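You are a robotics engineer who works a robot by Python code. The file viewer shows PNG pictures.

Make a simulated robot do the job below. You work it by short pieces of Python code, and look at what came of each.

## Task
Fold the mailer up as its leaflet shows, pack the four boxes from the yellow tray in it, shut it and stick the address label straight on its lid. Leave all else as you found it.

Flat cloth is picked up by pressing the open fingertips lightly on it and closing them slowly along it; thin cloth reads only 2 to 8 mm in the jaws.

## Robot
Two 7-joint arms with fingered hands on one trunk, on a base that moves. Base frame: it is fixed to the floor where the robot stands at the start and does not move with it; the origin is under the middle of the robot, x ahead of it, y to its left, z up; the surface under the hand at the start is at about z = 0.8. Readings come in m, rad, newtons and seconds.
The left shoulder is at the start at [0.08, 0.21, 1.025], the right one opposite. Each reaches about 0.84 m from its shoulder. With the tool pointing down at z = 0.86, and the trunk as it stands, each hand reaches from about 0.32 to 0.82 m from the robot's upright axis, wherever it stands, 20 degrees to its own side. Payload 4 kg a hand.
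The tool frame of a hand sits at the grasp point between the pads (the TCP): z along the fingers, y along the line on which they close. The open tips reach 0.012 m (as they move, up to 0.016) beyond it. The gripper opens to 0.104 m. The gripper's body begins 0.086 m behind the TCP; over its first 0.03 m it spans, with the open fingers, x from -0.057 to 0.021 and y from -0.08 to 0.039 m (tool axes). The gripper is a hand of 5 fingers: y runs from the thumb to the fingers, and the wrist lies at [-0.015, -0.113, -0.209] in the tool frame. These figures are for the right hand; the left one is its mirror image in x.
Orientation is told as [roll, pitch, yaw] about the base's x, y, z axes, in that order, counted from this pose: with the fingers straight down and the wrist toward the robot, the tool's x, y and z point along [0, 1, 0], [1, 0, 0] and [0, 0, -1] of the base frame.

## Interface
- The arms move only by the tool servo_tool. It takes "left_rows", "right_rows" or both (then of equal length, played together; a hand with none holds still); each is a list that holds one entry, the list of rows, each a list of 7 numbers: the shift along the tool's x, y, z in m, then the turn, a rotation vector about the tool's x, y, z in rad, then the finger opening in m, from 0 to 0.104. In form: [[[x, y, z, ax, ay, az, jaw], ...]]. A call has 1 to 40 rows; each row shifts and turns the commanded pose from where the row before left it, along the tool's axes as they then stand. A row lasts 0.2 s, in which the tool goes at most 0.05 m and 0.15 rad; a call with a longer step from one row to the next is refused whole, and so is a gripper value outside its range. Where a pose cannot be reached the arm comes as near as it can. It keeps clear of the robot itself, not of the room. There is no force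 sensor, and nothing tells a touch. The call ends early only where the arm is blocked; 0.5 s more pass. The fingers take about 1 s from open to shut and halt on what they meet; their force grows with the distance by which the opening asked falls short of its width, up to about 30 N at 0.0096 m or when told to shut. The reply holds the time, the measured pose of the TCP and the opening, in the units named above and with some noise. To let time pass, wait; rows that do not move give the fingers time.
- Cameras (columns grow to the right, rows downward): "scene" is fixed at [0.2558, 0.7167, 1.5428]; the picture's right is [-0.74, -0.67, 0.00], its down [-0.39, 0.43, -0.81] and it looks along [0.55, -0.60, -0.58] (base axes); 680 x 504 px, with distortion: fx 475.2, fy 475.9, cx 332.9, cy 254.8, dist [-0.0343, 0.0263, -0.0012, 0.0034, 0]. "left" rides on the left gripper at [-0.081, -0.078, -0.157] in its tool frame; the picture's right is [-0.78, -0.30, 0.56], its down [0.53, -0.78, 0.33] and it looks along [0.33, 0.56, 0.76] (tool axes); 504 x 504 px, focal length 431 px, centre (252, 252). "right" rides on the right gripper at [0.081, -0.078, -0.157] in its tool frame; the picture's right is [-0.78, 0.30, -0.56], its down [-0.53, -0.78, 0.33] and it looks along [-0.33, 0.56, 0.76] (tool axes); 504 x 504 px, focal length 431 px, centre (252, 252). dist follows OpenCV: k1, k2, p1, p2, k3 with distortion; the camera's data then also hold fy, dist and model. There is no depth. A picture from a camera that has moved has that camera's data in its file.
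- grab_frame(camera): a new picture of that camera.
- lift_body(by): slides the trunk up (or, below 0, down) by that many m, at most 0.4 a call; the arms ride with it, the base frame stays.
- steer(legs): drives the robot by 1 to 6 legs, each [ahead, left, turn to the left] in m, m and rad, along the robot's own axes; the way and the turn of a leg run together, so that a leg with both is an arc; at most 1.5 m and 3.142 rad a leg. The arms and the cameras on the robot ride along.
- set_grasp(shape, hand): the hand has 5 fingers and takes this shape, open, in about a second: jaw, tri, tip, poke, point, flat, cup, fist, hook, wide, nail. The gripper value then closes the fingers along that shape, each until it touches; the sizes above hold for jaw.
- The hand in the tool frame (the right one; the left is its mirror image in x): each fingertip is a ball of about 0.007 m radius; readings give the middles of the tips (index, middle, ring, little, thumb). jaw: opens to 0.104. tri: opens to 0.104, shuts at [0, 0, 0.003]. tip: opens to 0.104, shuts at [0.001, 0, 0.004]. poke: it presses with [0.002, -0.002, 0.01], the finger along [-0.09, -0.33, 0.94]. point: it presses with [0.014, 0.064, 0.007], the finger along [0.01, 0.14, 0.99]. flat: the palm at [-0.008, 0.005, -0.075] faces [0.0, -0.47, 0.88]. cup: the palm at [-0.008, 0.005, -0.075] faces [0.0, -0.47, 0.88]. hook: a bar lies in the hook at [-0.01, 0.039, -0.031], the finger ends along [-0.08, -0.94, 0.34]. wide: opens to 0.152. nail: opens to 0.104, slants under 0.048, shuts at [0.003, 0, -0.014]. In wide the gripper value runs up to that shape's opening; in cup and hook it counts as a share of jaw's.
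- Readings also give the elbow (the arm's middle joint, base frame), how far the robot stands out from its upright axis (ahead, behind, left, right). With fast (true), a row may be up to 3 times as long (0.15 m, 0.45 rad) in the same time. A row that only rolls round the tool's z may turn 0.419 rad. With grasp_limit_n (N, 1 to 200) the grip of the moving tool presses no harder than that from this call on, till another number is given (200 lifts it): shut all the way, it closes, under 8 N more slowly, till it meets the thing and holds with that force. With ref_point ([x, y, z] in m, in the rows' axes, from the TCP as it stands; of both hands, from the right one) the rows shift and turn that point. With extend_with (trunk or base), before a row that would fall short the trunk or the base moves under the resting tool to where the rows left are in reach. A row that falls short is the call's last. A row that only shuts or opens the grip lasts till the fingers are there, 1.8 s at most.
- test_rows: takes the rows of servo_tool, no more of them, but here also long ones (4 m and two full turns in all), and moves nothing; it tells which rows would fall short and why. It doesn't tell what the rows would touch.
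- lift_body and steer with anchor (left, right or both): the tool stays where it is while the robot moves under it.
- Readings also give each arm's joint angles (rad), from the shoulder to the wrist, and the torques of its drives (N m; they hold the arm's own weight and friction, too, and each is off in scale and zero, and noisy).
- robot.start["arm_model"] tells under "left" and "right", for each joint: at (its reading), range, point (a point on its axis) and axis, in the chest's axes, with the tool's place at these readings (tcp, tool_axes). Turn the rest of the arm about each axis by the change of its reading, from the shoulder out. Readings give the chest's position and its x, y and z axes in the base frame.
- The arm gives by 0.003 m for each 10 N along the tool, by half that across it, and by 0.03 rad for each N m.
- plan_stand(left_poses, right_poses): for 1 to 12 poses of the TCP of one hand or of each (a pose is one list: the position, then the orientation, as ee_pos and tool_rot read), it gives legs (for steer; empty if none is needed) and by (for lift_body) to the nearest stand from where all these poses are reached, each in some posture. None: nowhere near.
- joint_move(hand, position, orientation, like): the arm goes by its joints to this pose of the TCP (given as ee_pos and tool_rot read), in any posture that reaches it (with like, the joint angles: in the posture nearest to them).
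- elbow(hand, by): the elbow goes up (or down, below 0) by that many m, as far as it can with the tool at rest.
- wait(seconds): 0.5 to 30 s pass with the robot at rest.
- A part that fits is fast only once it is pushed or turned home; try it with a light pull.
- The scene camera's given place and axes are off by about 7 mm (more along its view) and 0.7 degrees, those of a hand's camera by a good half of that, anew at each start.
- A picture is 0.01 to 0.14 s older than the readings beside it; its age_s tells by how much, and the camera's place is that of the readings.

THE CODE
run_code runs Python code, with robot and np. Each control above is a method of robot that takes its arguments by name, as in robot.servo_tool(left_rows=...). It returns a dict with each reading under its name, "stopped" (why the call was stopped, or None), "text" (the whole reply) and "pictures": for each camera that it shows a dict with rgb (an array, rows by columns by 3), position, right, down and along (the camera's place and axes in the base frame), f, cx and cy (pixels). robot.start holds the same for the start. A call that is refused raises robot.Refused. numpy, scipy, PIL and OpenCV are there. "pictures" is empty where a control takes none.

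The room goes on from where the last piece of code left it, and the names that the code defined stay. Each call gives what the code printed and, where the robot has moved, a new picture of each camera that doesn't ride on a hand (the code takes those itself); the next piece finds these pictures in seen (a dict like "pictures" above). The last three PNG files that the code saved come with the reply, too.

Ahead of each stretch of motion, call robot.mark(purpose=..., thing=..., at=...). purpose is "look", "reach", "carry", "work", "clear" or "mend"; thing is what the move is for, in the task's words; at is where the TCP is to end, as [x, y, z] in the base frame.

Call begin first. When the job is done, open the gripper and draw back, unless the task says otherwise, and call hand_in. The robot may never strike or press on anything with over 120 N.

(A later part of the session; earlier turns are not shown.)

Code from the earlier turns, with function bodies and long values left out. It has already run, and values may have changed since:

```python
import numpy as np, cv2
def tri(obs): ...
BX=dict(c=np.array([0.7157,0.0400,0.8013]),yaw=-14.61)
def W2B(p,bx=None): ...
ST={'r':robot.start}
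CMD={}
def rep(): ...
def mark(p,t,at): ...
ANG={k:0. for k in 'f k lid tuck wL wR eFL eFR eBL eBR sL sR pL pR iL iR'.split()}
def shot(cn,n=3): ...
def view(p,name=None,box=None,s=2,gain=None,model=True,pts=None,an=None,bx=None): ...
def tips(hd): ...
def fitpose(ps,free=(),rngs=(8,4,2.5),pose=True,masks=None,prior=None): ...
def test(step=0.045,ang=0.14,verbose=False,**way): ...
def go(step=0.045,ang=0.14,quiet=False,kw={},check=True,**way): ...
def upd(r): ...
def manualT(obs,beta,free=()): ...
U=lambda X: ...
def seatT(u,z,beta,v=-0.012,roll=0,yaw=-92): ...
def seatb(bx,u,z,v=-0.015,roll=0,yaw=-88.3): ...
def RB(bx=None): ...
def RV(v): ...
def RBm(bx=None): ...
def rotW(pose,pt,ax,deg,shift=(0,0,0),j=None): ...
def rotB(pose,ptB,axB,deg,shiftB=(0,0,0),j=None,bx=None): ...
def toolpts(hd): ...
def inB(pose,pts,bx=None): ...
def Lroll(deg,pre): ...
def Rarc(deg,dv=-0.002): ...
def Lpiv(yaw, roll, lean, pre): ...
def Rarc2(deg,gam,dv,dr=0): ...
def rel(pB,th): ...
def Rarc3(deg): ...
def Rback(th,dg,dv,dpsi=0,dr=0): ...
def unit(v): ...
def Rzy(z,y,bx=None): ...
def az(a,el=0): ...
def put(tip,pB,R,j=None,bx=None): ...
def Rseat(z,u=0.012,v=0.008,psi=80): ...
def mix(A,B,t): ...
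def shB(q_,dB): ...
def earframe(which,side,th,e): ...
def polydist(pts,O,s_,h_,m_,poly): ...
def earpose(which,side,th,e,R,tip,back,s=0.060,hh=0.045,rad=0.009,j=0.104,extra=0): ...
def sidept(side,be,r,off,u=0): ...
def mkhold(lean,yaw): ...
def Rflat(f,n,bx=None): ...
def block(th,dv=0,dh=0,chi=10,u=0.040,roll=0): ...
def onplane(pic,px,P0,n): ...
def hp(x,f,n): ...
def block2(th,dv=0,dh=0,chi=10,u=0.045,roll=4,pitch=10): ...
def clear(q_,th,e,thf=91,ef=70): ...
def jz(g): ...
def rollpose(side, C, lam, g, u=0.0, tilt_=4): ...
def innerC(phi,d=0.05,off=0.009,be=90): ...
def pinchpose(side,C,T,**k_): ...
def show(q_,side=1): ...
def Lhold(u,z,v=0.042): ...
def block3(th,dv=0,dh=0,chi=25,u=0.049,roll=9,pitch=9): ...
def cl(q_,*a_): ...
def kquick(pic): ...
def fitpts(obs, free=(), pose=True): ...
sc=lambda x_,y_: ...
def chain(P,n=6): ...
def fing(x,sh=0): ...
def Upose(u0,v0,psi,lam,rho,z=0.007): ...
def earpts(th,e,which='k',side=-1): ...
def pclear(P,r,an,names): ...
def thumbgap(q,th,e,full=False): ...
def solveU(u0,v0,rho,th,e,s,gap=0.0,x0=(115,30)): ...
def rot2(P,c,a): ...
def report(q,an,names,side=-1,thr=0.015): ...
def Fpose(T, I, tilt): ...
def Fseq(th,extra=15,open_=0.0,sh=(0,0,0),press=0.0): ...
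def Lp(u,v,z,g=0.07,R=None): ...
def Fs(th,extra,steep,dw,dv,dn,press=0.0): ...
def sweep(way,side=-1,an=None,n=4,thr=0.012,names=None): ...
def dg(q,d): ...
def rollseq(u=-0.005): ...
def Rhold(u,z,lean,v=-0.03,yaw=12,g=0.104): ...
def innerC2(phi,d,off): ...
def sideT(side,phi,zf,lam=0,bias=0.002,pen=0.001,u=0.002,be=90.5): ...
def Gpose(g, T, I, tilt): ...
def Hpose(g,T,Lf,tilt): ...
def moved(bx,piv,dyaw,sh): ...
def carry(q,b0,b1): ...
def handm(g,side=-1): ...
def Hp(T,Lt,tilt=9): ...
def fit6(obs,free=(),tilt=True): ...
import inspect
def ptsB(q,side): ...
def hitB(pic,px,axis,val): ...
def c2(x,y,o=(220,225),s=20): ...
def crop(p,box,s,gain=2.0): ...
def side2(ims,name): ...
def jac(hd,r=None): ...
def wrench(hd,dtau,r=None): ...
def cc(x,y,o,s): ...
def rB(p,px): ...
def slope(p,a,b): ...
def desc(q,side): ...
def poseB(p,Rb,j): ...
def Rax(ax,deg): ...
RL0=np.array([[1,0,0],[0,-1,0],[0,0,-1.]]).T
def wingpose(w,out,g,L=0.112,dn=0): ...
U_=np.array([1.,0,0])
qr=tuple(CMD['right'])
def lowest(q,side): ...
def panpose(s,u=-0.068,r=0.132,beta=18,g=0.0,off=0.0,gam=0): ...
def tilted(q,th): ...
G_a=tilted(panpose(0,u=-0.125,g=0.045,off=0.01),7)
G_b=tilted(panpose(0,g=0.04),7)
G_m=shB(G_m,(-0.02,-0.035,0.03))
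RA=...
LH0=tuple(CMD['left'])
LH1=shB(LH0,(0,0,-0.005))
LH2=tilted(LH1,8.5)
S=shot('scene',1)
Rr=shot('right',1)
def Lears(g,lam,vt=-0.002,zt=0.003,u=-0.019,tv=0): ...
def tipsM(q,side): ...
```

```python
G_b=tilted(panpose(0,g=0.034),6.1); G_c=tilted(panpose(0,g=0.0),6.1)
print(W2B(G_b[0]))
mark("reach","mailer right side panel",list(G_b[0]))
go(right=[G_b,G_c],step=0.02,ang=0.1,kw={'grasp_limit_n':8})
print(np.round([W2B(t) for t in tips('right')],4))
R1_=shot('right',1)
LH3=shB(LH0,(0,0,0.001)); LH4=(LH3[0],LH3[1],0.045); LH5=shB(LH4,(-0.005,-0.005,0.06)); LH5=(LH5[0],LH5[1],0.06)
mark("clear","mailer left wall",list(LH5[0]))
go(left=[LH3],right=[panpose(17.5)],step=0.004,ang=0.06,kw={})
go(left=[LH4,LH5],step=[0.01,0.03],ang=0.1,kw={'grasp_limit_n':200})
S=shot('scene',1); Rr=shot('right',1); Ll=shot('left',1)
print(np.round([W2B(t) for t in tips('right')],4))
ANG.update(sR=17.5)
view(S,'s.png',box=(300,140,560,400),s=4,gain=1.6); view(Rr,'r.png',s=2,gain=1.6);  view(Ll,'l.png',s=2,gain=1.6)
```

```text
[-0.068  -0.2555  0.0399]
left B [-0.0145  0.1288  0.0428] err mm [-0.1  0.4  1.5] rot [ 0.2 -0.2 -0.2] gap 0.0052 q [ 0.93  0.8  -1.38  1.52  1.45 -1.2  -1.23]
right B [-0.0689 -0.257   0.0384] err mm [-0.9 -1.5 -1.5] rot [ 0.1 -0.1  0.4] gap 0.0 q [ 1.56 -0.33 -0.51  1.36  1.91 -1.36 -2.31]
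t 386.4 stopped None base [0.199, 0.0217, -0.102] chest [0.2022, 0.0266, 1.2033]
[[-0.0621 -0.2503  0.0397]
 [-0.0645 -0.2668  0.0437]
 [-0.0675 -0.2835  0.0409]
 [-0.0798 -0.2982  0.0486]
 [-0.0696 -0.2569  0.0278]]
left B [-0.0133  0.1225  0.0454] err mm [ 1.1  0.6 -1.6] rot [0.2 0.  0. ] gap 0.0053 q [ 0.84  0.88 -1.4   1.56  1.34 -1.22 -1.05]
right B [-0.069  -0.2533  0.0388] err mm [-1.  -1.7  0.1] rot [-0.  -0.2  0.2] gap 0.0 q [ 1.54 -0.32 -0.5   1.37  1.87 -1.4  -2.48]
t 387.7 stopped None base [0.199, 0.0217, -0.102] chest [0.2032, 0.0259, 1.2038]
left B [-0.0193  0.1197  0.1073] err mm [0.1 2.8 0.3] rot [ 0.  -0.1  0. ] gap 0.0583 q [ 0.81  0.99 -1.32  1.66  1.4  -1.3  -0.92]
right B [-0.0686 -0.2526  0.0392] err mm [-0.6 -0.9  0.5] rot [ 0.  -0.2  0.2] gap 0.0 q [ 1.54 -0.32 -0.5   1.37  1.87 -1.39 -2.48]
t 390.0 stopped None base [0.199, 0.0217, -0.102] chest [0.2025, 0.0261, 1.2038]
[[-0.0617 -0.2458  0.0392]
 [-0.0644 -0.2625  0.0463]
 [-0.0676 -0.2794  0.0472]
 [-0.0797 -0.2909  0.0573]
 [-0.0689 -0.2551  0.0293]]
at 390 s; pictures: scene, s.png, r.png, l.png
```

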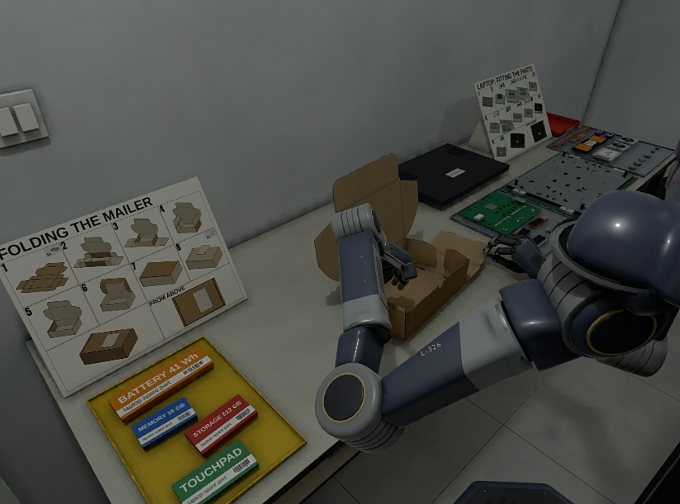

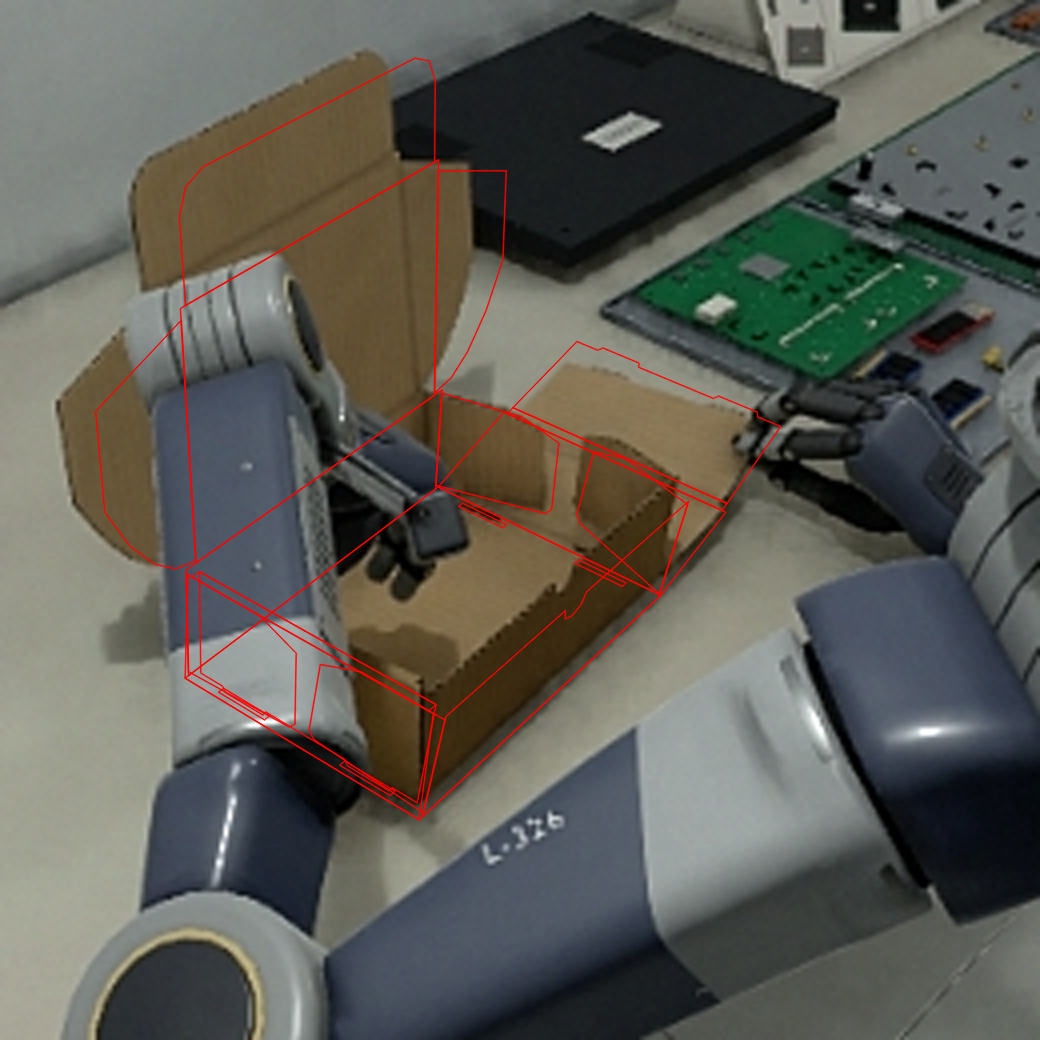

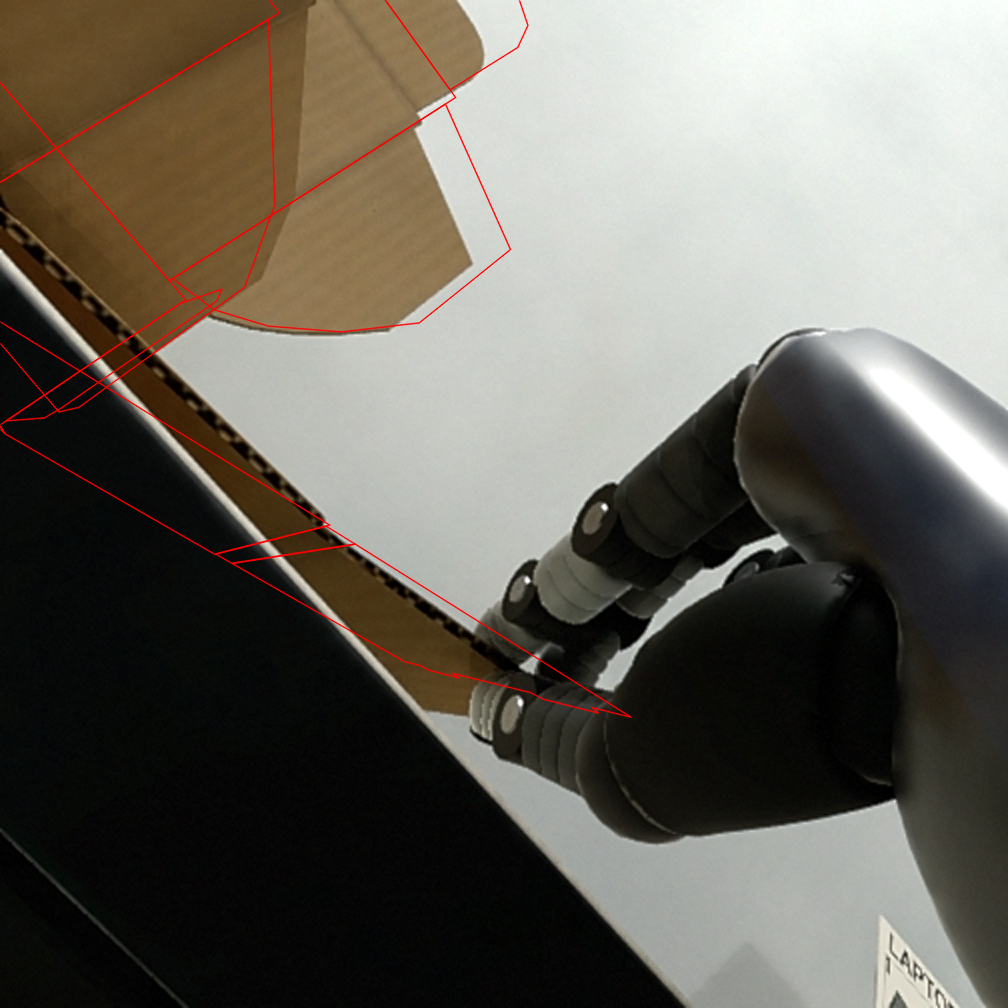

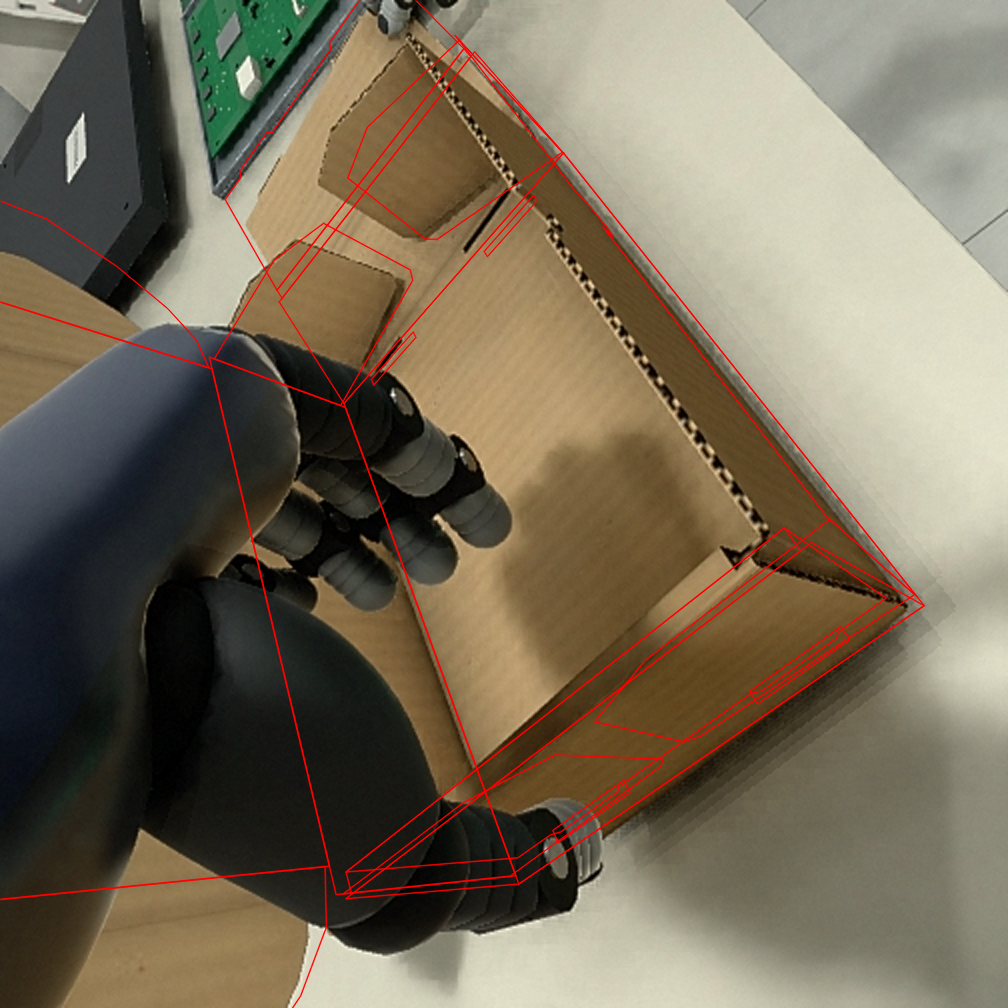

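```python
mark("reach","mailer right ears",list(Lears(0.152,17)[0]))
upd(robot.set_grasp(shape='wide',hand='left')); CMD['left'][2]=0.152
M1=Lears(0.152,8,vt=0.07,zt=0.108); M2=Lears(0.152,17,vt=-0.009,zt=0.05); M3=Lears(0.152,16,vt=-0.004,zt=0.001)
test(left=[M1,M2,M3,Lears(0.13,17,vt=-0.004,zt=0.001),Lears(0.10,20,vt=-0.004,zt=0.001)],verbose=True)
go(left=[M1,M2,M3],step=[0.045,0.04,0.014],ang=0.12)
S=shot('scene',1); Ll=shot('left',1)
print(np.round([W2B(t) for t in tips('left')],4)); print(ST['r']['left_joint torques'])
view(S,'s.png',box=(330,160,540,380),s=5,gain=1.6);  view(Ll,'l.png',s=2,gain=1.6)
```

```text
9 rows: every row is in reach
left B [-0.018  -0.0903  0.0142] err mm [ 1.  -2.   2.3] rot [ 0.3 -0.2 -0. ] gap 0.1517 q [ 0.23  0.8  -1.21  1.14  1.46 -0.87 -0.99]
right B [-0.069  -0.2518  0.0384] err mm [-1.  -0.2 -0.3] rot [ 0.1 -0.2  0.3] gap 0.0 q [ 1.54 -0.32 -0.5   1.37  1.87 -1.39 -2.48]
t 393.4 stopped None base [0.199, 0.0217, -0.102] chest [0.2024, 0.0254, 1.2033]
[[-0.0243 -0.166   0.0512]
 [-0.0077 -0.1667  0.0482]
 [ 0.009  -0.1656  0.0537]
 [ 0.0277 -0.1547  0.0706]
 [-0.0181 -0.0067  0.0061]]
[1.58, 8.15, 1.13, 2.61, -0.12, 0.12, -0.18]
at 393 s; pictures: scene, s.png, l.png
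```

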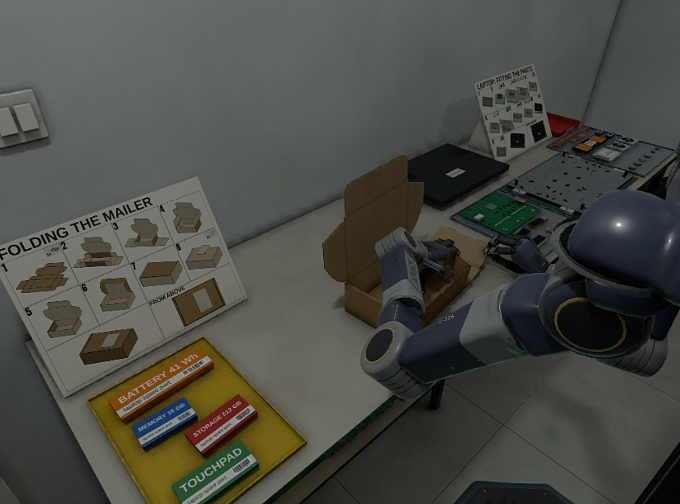

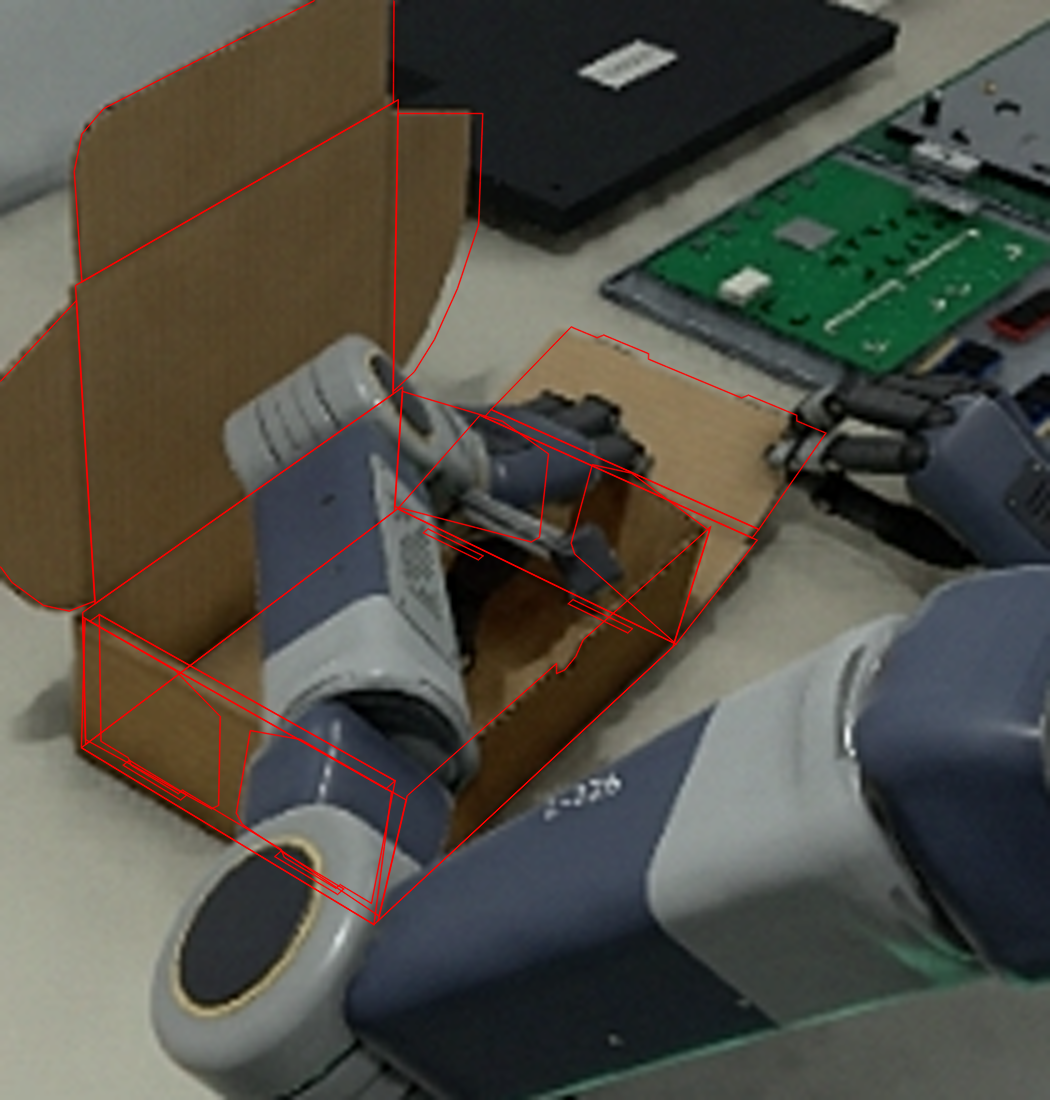

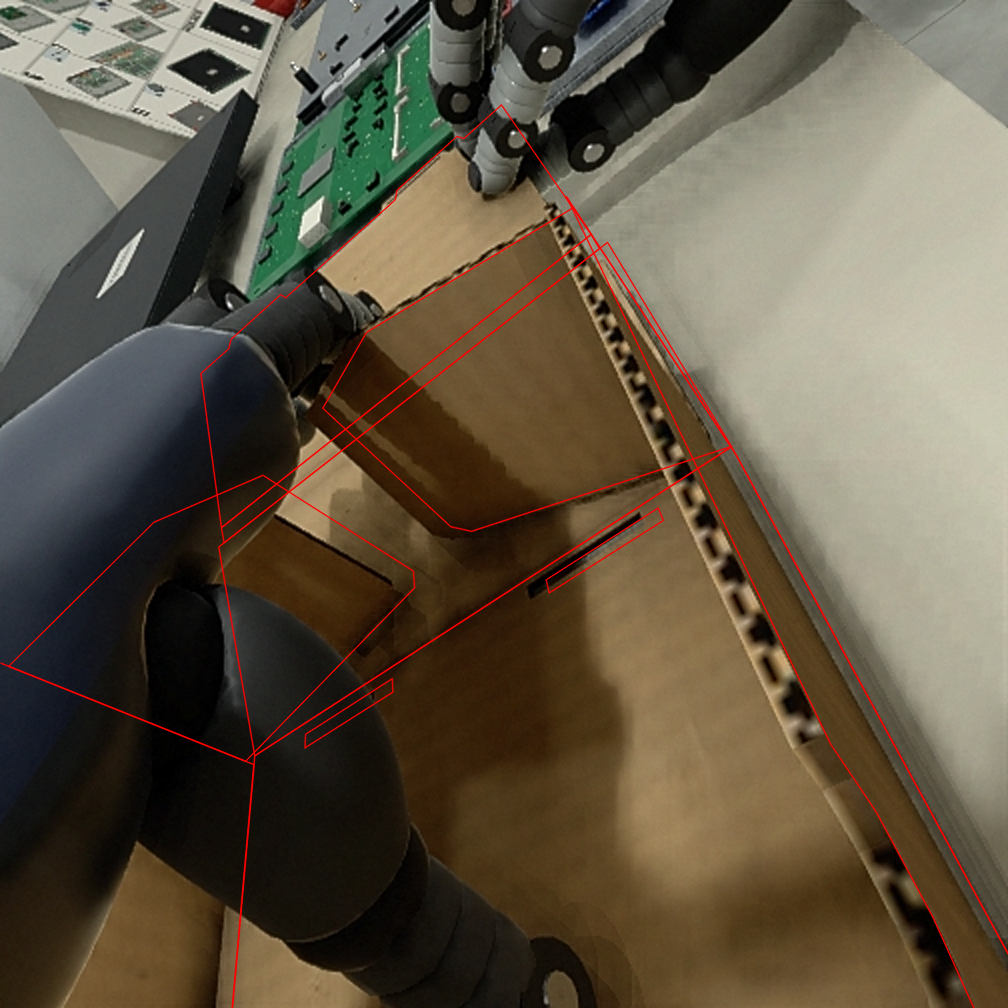

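```python
def LE(g,lam,zt=-0.002,yw=1.5): return rotB(Lears(g,lam,vt=-0.004,zt=zt),(-0.019,-0.004,0),(0,0,1),yw,j=g)
E_=[LE(0.14,15.5),LE(0.125,16.5),LE(0.11,18),LE(0.092,21)]
mark("work","mailer right ears",list(E_[-1][0]))
go(left=E_,step=0.005,ang=0.05)
S=shot('scene',1); Ll=shot('left',1)
print(np.round([W2B(t) for t in tips('left')],4)); print(ST['r']['left_joint torques'])
ANG.update(eFR=105,eBR=105,f=87,k=88)
fitpose([S],rngs=(8,4,3))
fitpose([S,Ll],free=('f','k','eFR','eBR','sR'),rngs=(8,4,2.5))
view(S,'s.png',box=(330,160,540,380),s=5,gain=1.6);  view(Ll,'l.png',s=2,gain=1.6)
```

```text
left B [-0.0164 -0.0565  0.0257] err mm [ 1.3 -3.5  4.7] rot [ 1.  -0.3 -0.2] gap 0.1441 q [ 0.39  0.74 -1.21  1.23  1.5  -0.9  -1.08]
right B [-0.0691 -0.2516  0.0384] err mm [-1.1  0.  -0.3] rot [ 0.1 -0.3  0.1] gap 0.0 q [ 1.54 -0.32 -0.5   1.37  1.87 -1.39 -2.48]
t 395.6 stopped None base [0.199, 0.0217, -0.102] chest [0.2024, 0.0263, 1.2044]
[[-0.0207 -0.126   0.0608]
 [-0.0037 -0.1266  0.0608]
 [ 0.0112 -0.1223  0.0597]
 [ 0.0272 -0.1122  0.0768]
 [-0.0172  0.0108  0.0069]]
[3.53, 6.02, -0.32, -0.32, -1.22, -0.44, -0.22]
fit [288] {'c': array([ 0.6957, -0.0442,  0.8022]), 'yaw': np.float64(-0.3356817729845694)} {} rms 0.66
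fit [308, 30] {'c': array([ 0.6945, -0.0452,  0.8022]), 'yaw': np.float64(0.04170432484942906)} {'f': 84.7, 'k': 87.4, 'eFR': 102.4, 'eBR': 95.2, 'sR': 16.8} rms 0.74
at 396 s; pictures: scene, s.png, l.png
```

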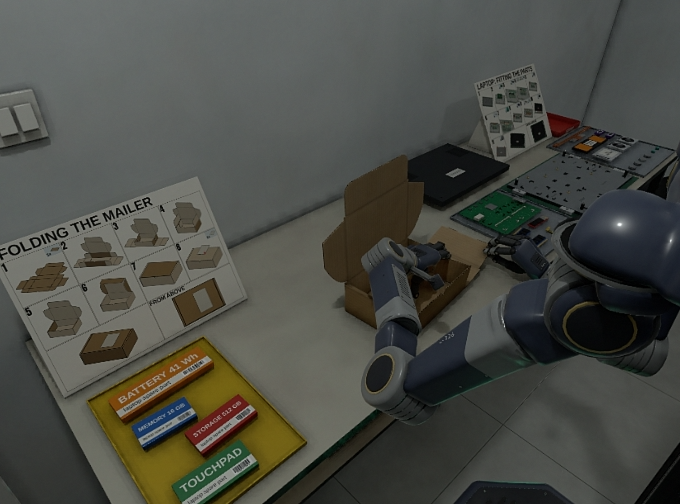

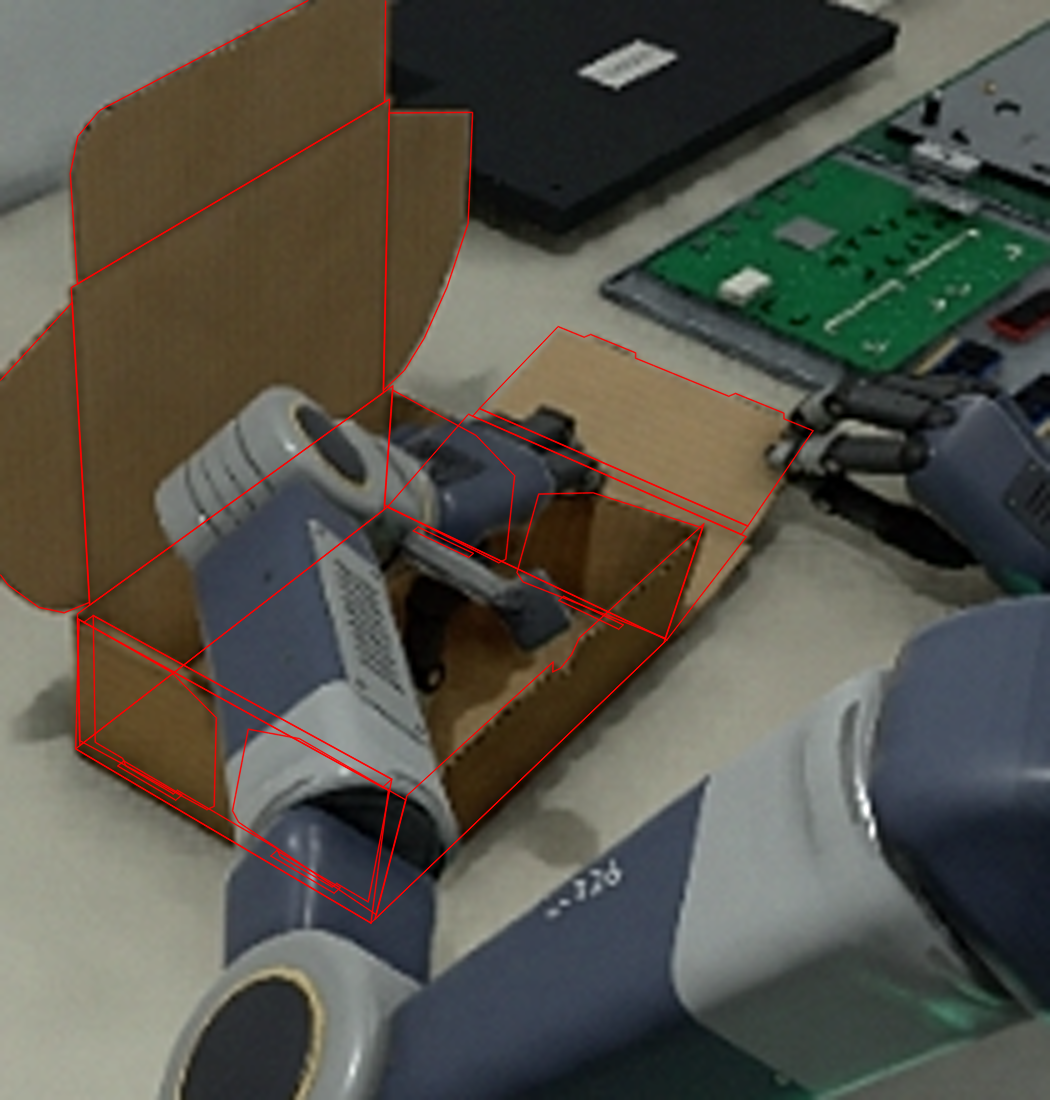

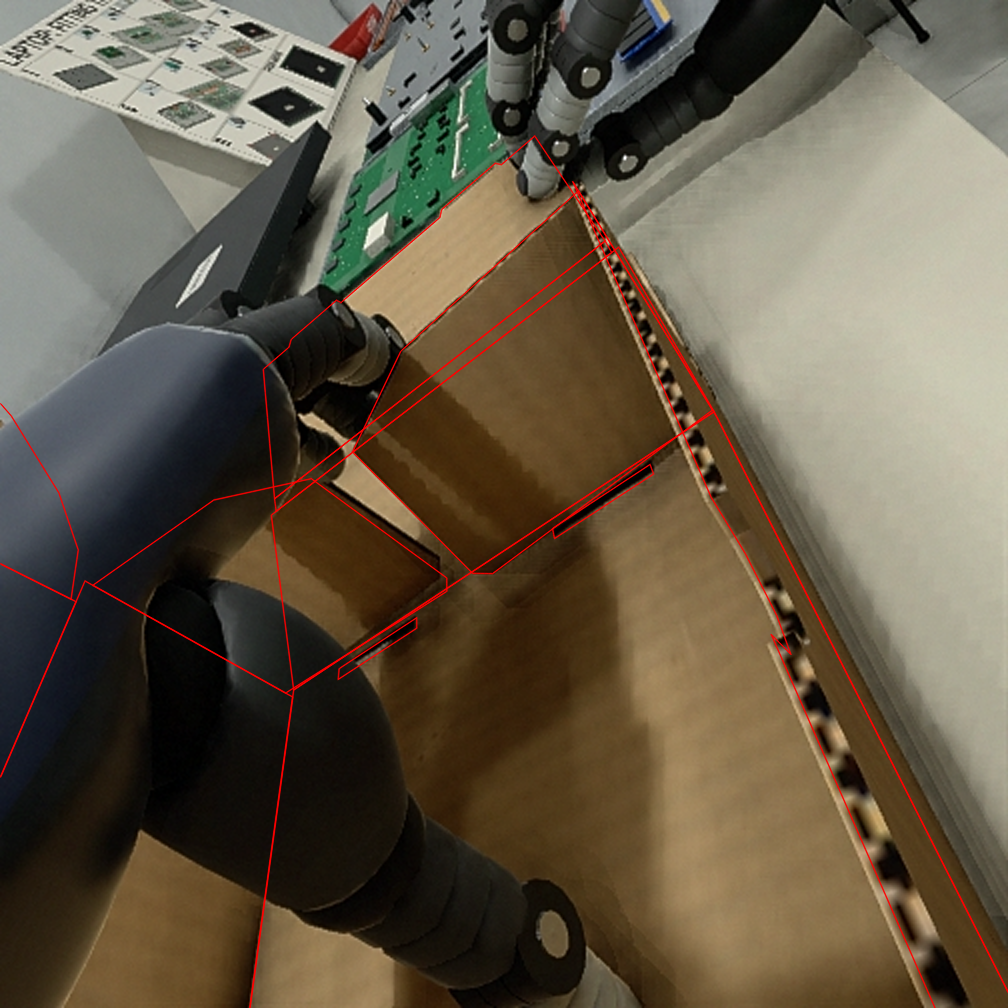

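```python
c=W2B(CMD['right'][0]); uR=c[0]; rR=np.hypot(c[1]+0.1258,c[2]+0.001); print(c,rR)
def PP(s,beta,gam,**k): return panpose(s,u=k.pop('u',uR+0.001),r=k.pop('r',rR),beta=beta,gam=gam,**k)
RA=[PP(26,14,3),PP(35,10,8),PP(44,7,14),PP(53,4,20),PP(60,2,26),PP(67,0,32)]
RB_=[PP(75,-2,39),PP(83,-4,46),PP(91,-5,53)]
def LE2(g,lam,vt,zt=-0.001): return Lears(g,lam,vt=vt,zt=zt,u=-0.021)
LB=[LE2(0.10,30,0.002),LE2(0.09,40,0.005),LE2(0.06,38,0.006),LE2(0.03,25,0.006),LE2(0.004,12,0.006)]
test(right=RA+[None,None]+RB_,left=[None]*6+LB,verbose=True)
mark("work","mailer right side wall",list(RB_[-1][0]))
go(right=RA,step=0.022,ang=0.14)
La=shot('left',1); Sa=shot('scene',1)
ANG.update(sR=67)
view(Sa,'s.png',box=(330,160,540,380),s=5,gain=1.6);  view(La,'l.png',s=2,gain=1.6)
print(np.round([W2B(t) for t in tips('left')],4)); print(np.round([W2B(t) for t in tips('right')],4))
```

```text
[-0.0746 -0.2519  0.0387] 0.13223663144610906
22 rows: every row is in reach
left B [-0.0201 -0.0544  0.0268] err mm [ 1.5 -0.5  5.8] rot [ 1.8 -0.3  0. ] gap 0.126 q [ 0.39  0.75 -1.22  1.24  1.49 -0.91 -1.05]
right B [-0.0785 -0.1778  0.1243] err mm [-4.9 -0.3  3.6] rot [-0.4 -0.5  0.1] gap 0.0 q [ 1.29 -0.01 -0.61  1.82  1.42 -1.63 -2.26]
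t 398.5 stopped None base [0.199, 0.0218, -0.102] chest [0.2012, 0.0276, 1.204]
[[-0.0243 -0.1156  0.0519]
 [-0.0091 -0.1177  0.0505]
 [ 0.0072 -0.1167  0.0521]
 [ 0.023  -0.1101  0.0746]
 [-0.0203  0.013   0.0078]]
[[-0.0789 -0.1725  0.1178]
 [-0.071  -0.1751  0.1329]
 [-0.0646 -0.1864  0.1452]
 [-0.0672 -0.192   0.1641]
 [-0.0757 -0.1867  0.119 ]]
at 399 s; pictures: scene, s.png, l.png
```

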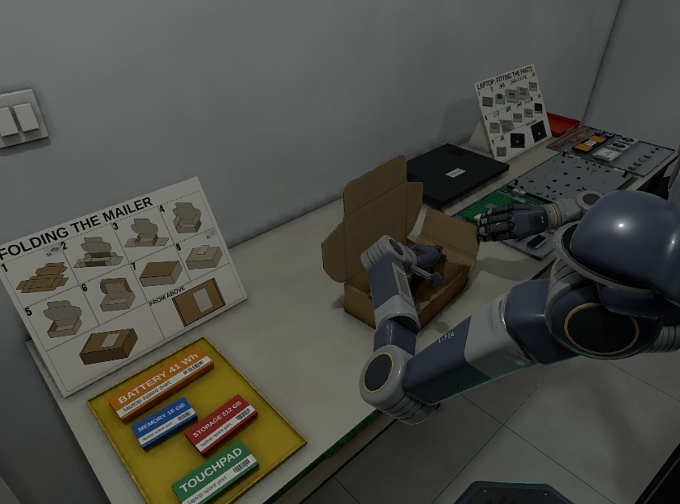

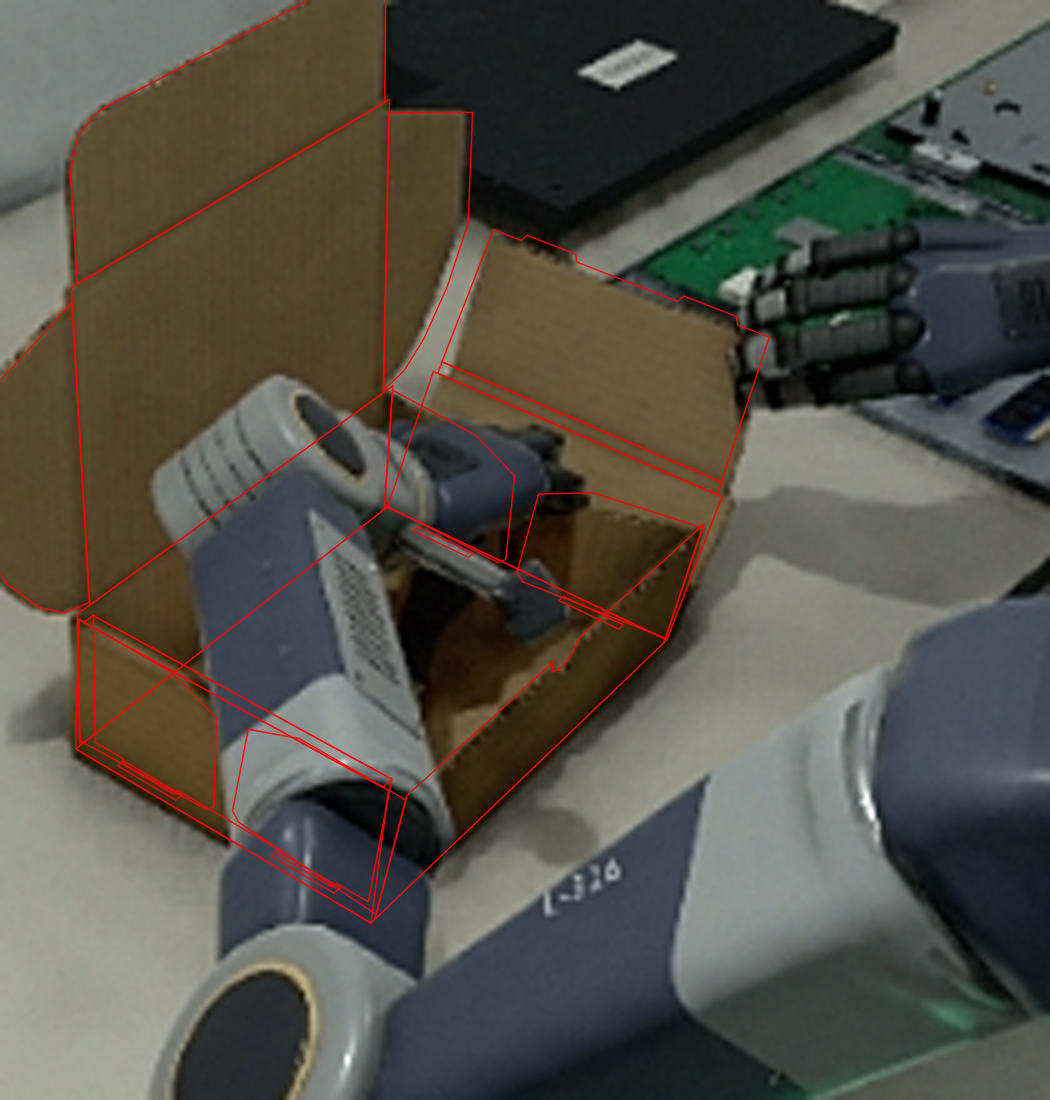

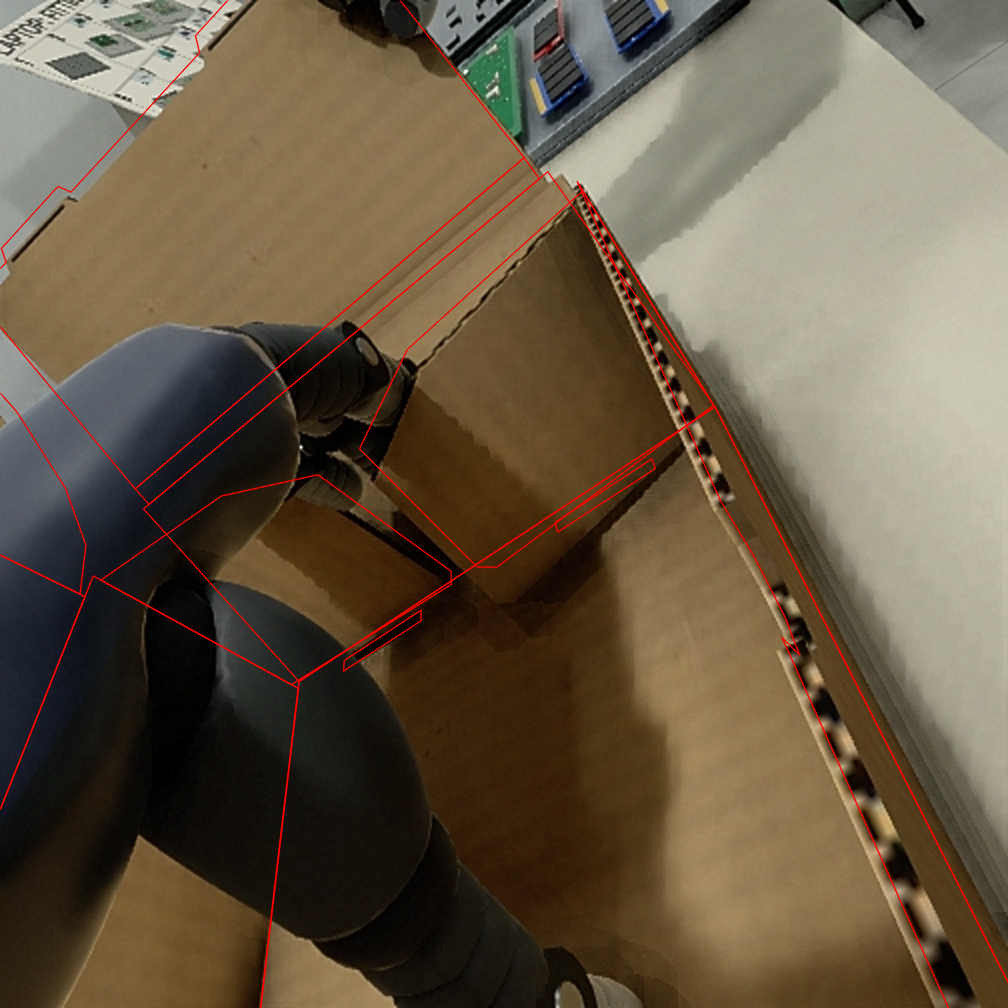

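```python
def mirror(q):
    p,R,j=q; pB=W2B(p)*np.array([1,-1,1]); Rb=np.diag([1,-1,1.])@(RBm().T@R)@np.diag([-1,1,1.])
    return poseB(pB,Rb,j)
RS=[mirror(q) for q in rollseq(0.0)]
uR2=uR+0.004
RB_=[PP(75,-2,39,u=uR2),PP(83,-4,46,u=uR2),PP(91,-5,53,u=uR2)]
Bk=[PP(78,-2,58,u=uR2),PP(65,2,62,u=uR2,g=0.006),PP(52,8,66,u=uR2,g=0.03)]
Bk.append(PP(48,16,72,u=uR2-0.006,r=0.185,g=0.06))
Y1=shB(RS[0],(-0.01,-0.03,0.075)); Y1=(Y1[0],Y1[1],0.1)
Y2=shB(RS[0],(0,-0.012,0.012))
an_=dict(ANG); an_.update(sR=47,pR=3,iR=3)
for q in Bk[2:]+[Y1,Y2]+RS[:3]: print(desc(q,-1), lowest(q,-1)['t'],lowest(q,-1)['wrist'], np.round(W2B(q[0]+q[1]@np.array([-0.015,-0.113,-0.209])),3))
print(sweep([Bk[3],Y1,Y2,RS[0]],side=-1,an=an_,names=['sR','iR','wR','lid'],thr=0.02))
test(right=RB_+Bk+[Y1,Y2]+RS[:8],verbose=True)
```

```text
tcp [-0.071 -0.207  0.103] lam 29 gap 0.030 mid [-0.1893  0.1147] th [-0.2256  0.0891] 82 163 [-0.147 -0.401  0.217]
tcp [-0.077 -0.25   0.136] lam 25 gap 0.060 mid [-0.2173  0.1521] th [-0.2822  0.1169] 109 208 [-0.134 -0.438  0.27 ]
tcp [-0.021 -0.338  0.14 ] lam 15 gap 0.100 mid [-0.2818  0.152 ] th [-0.3929  0.1225] 117 234 [-0.021 -0.501  0.314]
tcp [-0.011 -0.32   0.077] lam 15 gap 0.104 mid [-0.2619  0.0895] th [-0.3769  0.0589] 54 171 [-0.011 -0.483  0.251]
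tcp [-0.011 -0.308  0.065] lam 15 gap 0.104 mid [-0.2499  0.0775] th [-0.3649  0.0469] 42 159 [-0.011 -0.471  0.239]
tcp [-0.011 -0.275  0.084] lam 15 gap 0.104 mid [-0.2167  0.0965] th [-0.3317  0.0659] 61 178 [-0.011 -0.438  0.257]
tcp [-0.011 -0.244  0.106] lam 15 gap 0.104 mid [-0.1864  0.1178] th [-0.3014  0.0872] 82 200 [-0.011 -0.408  0.279]
None
29 rows: every row is in reach
at 401 s; pictures: scene
```

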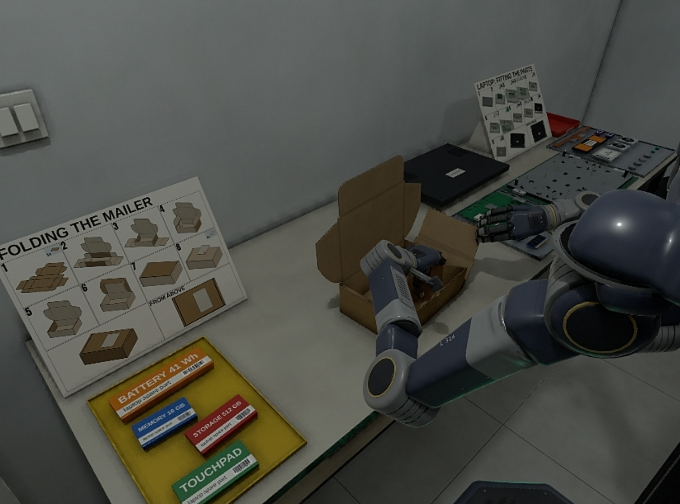

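```python
S=shot('scene',1); Ll=shot('left',1); Rr=shot('right',1)
upd(robot.wait(seconds=0.5)) if False else None
b_old={'c':BX['c'].copy(),'yaw':BX['yaw']}
ANG.update(eFR=110,eBR=108,sR=64)
fitpose([S],rngs=(12,6,3))
fitpose([S,Ll,Rr],free=('f','k','eFR','eBR','sR'),rngs=(8,4,2.5))
view(S,'s.png',box=(310,150,540,380),s=5,gain=1.6);  view(Ll,'l.png',s=2,gain=1.6); view(Rr,'r.png',s=2,gain=1.6)
rep(); print(np.round([W2B(t) for t in tips('left')],4)); print(np.round([W2B(t) for t in tips('right')],4))
```

```text
fit [294] {'c': array([ 0.7008, -0.0255,  0.8022]), 'yaw': np.float64(-0.986955538912471)} {} rms 0.62
fit [283, 33, 132] {'c': array([ 0.6977, -0.0261,  0.8022]), 'yaw': np.float64(-0.4266818146285297)} {'f': 85.8, 'k': 86.5, 'eFR': 107.9, 'eBR': 120.4, 'sR': 62.7} rms 0.92
left B [-0.0227 -0.0736  0.0268] err mm [ 1.5 -0.5  5.8] rot [ 1.8 -0.3  0. ] gap 0.126 q [ 0.39  0.75 -1.22  1.24  1.49 -0.91 -1.05]
right B [-0.0801 -0.1975  0.1243] err mm [-4.9 -0.3  3.6] rot [-0.4 -0.5  0.1] gap 0.0 q [ 1.29 -0.01 -0.61  1.82  1.42 -1.63 -2.26]
t 398.5 stopped None base [0.199, 0.0218, -0.102] chest [0.2012, 0.0276, 1.204]
[[-0.0264 -0.1349  0.0519]
 [-0.0111 -0.1368  0.0505]
 [ 0.0051 -0.1356  0.0521]
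 [ 0.0209 -0.1289  0.0746]
 [-0.0235 -0.0062  0.0078]]
[[-0.0805 -0.1922  0.1178]
 [-0.0726 -0.1947  0.1329]
 [-0.0661 -0.206   0.1452]
 [-0.0687 -0.2116  0.1641]
 [-0.0773 -0.2064  0.119 ]]
at 401 s; pictures: s.png, l.png, r.png
```

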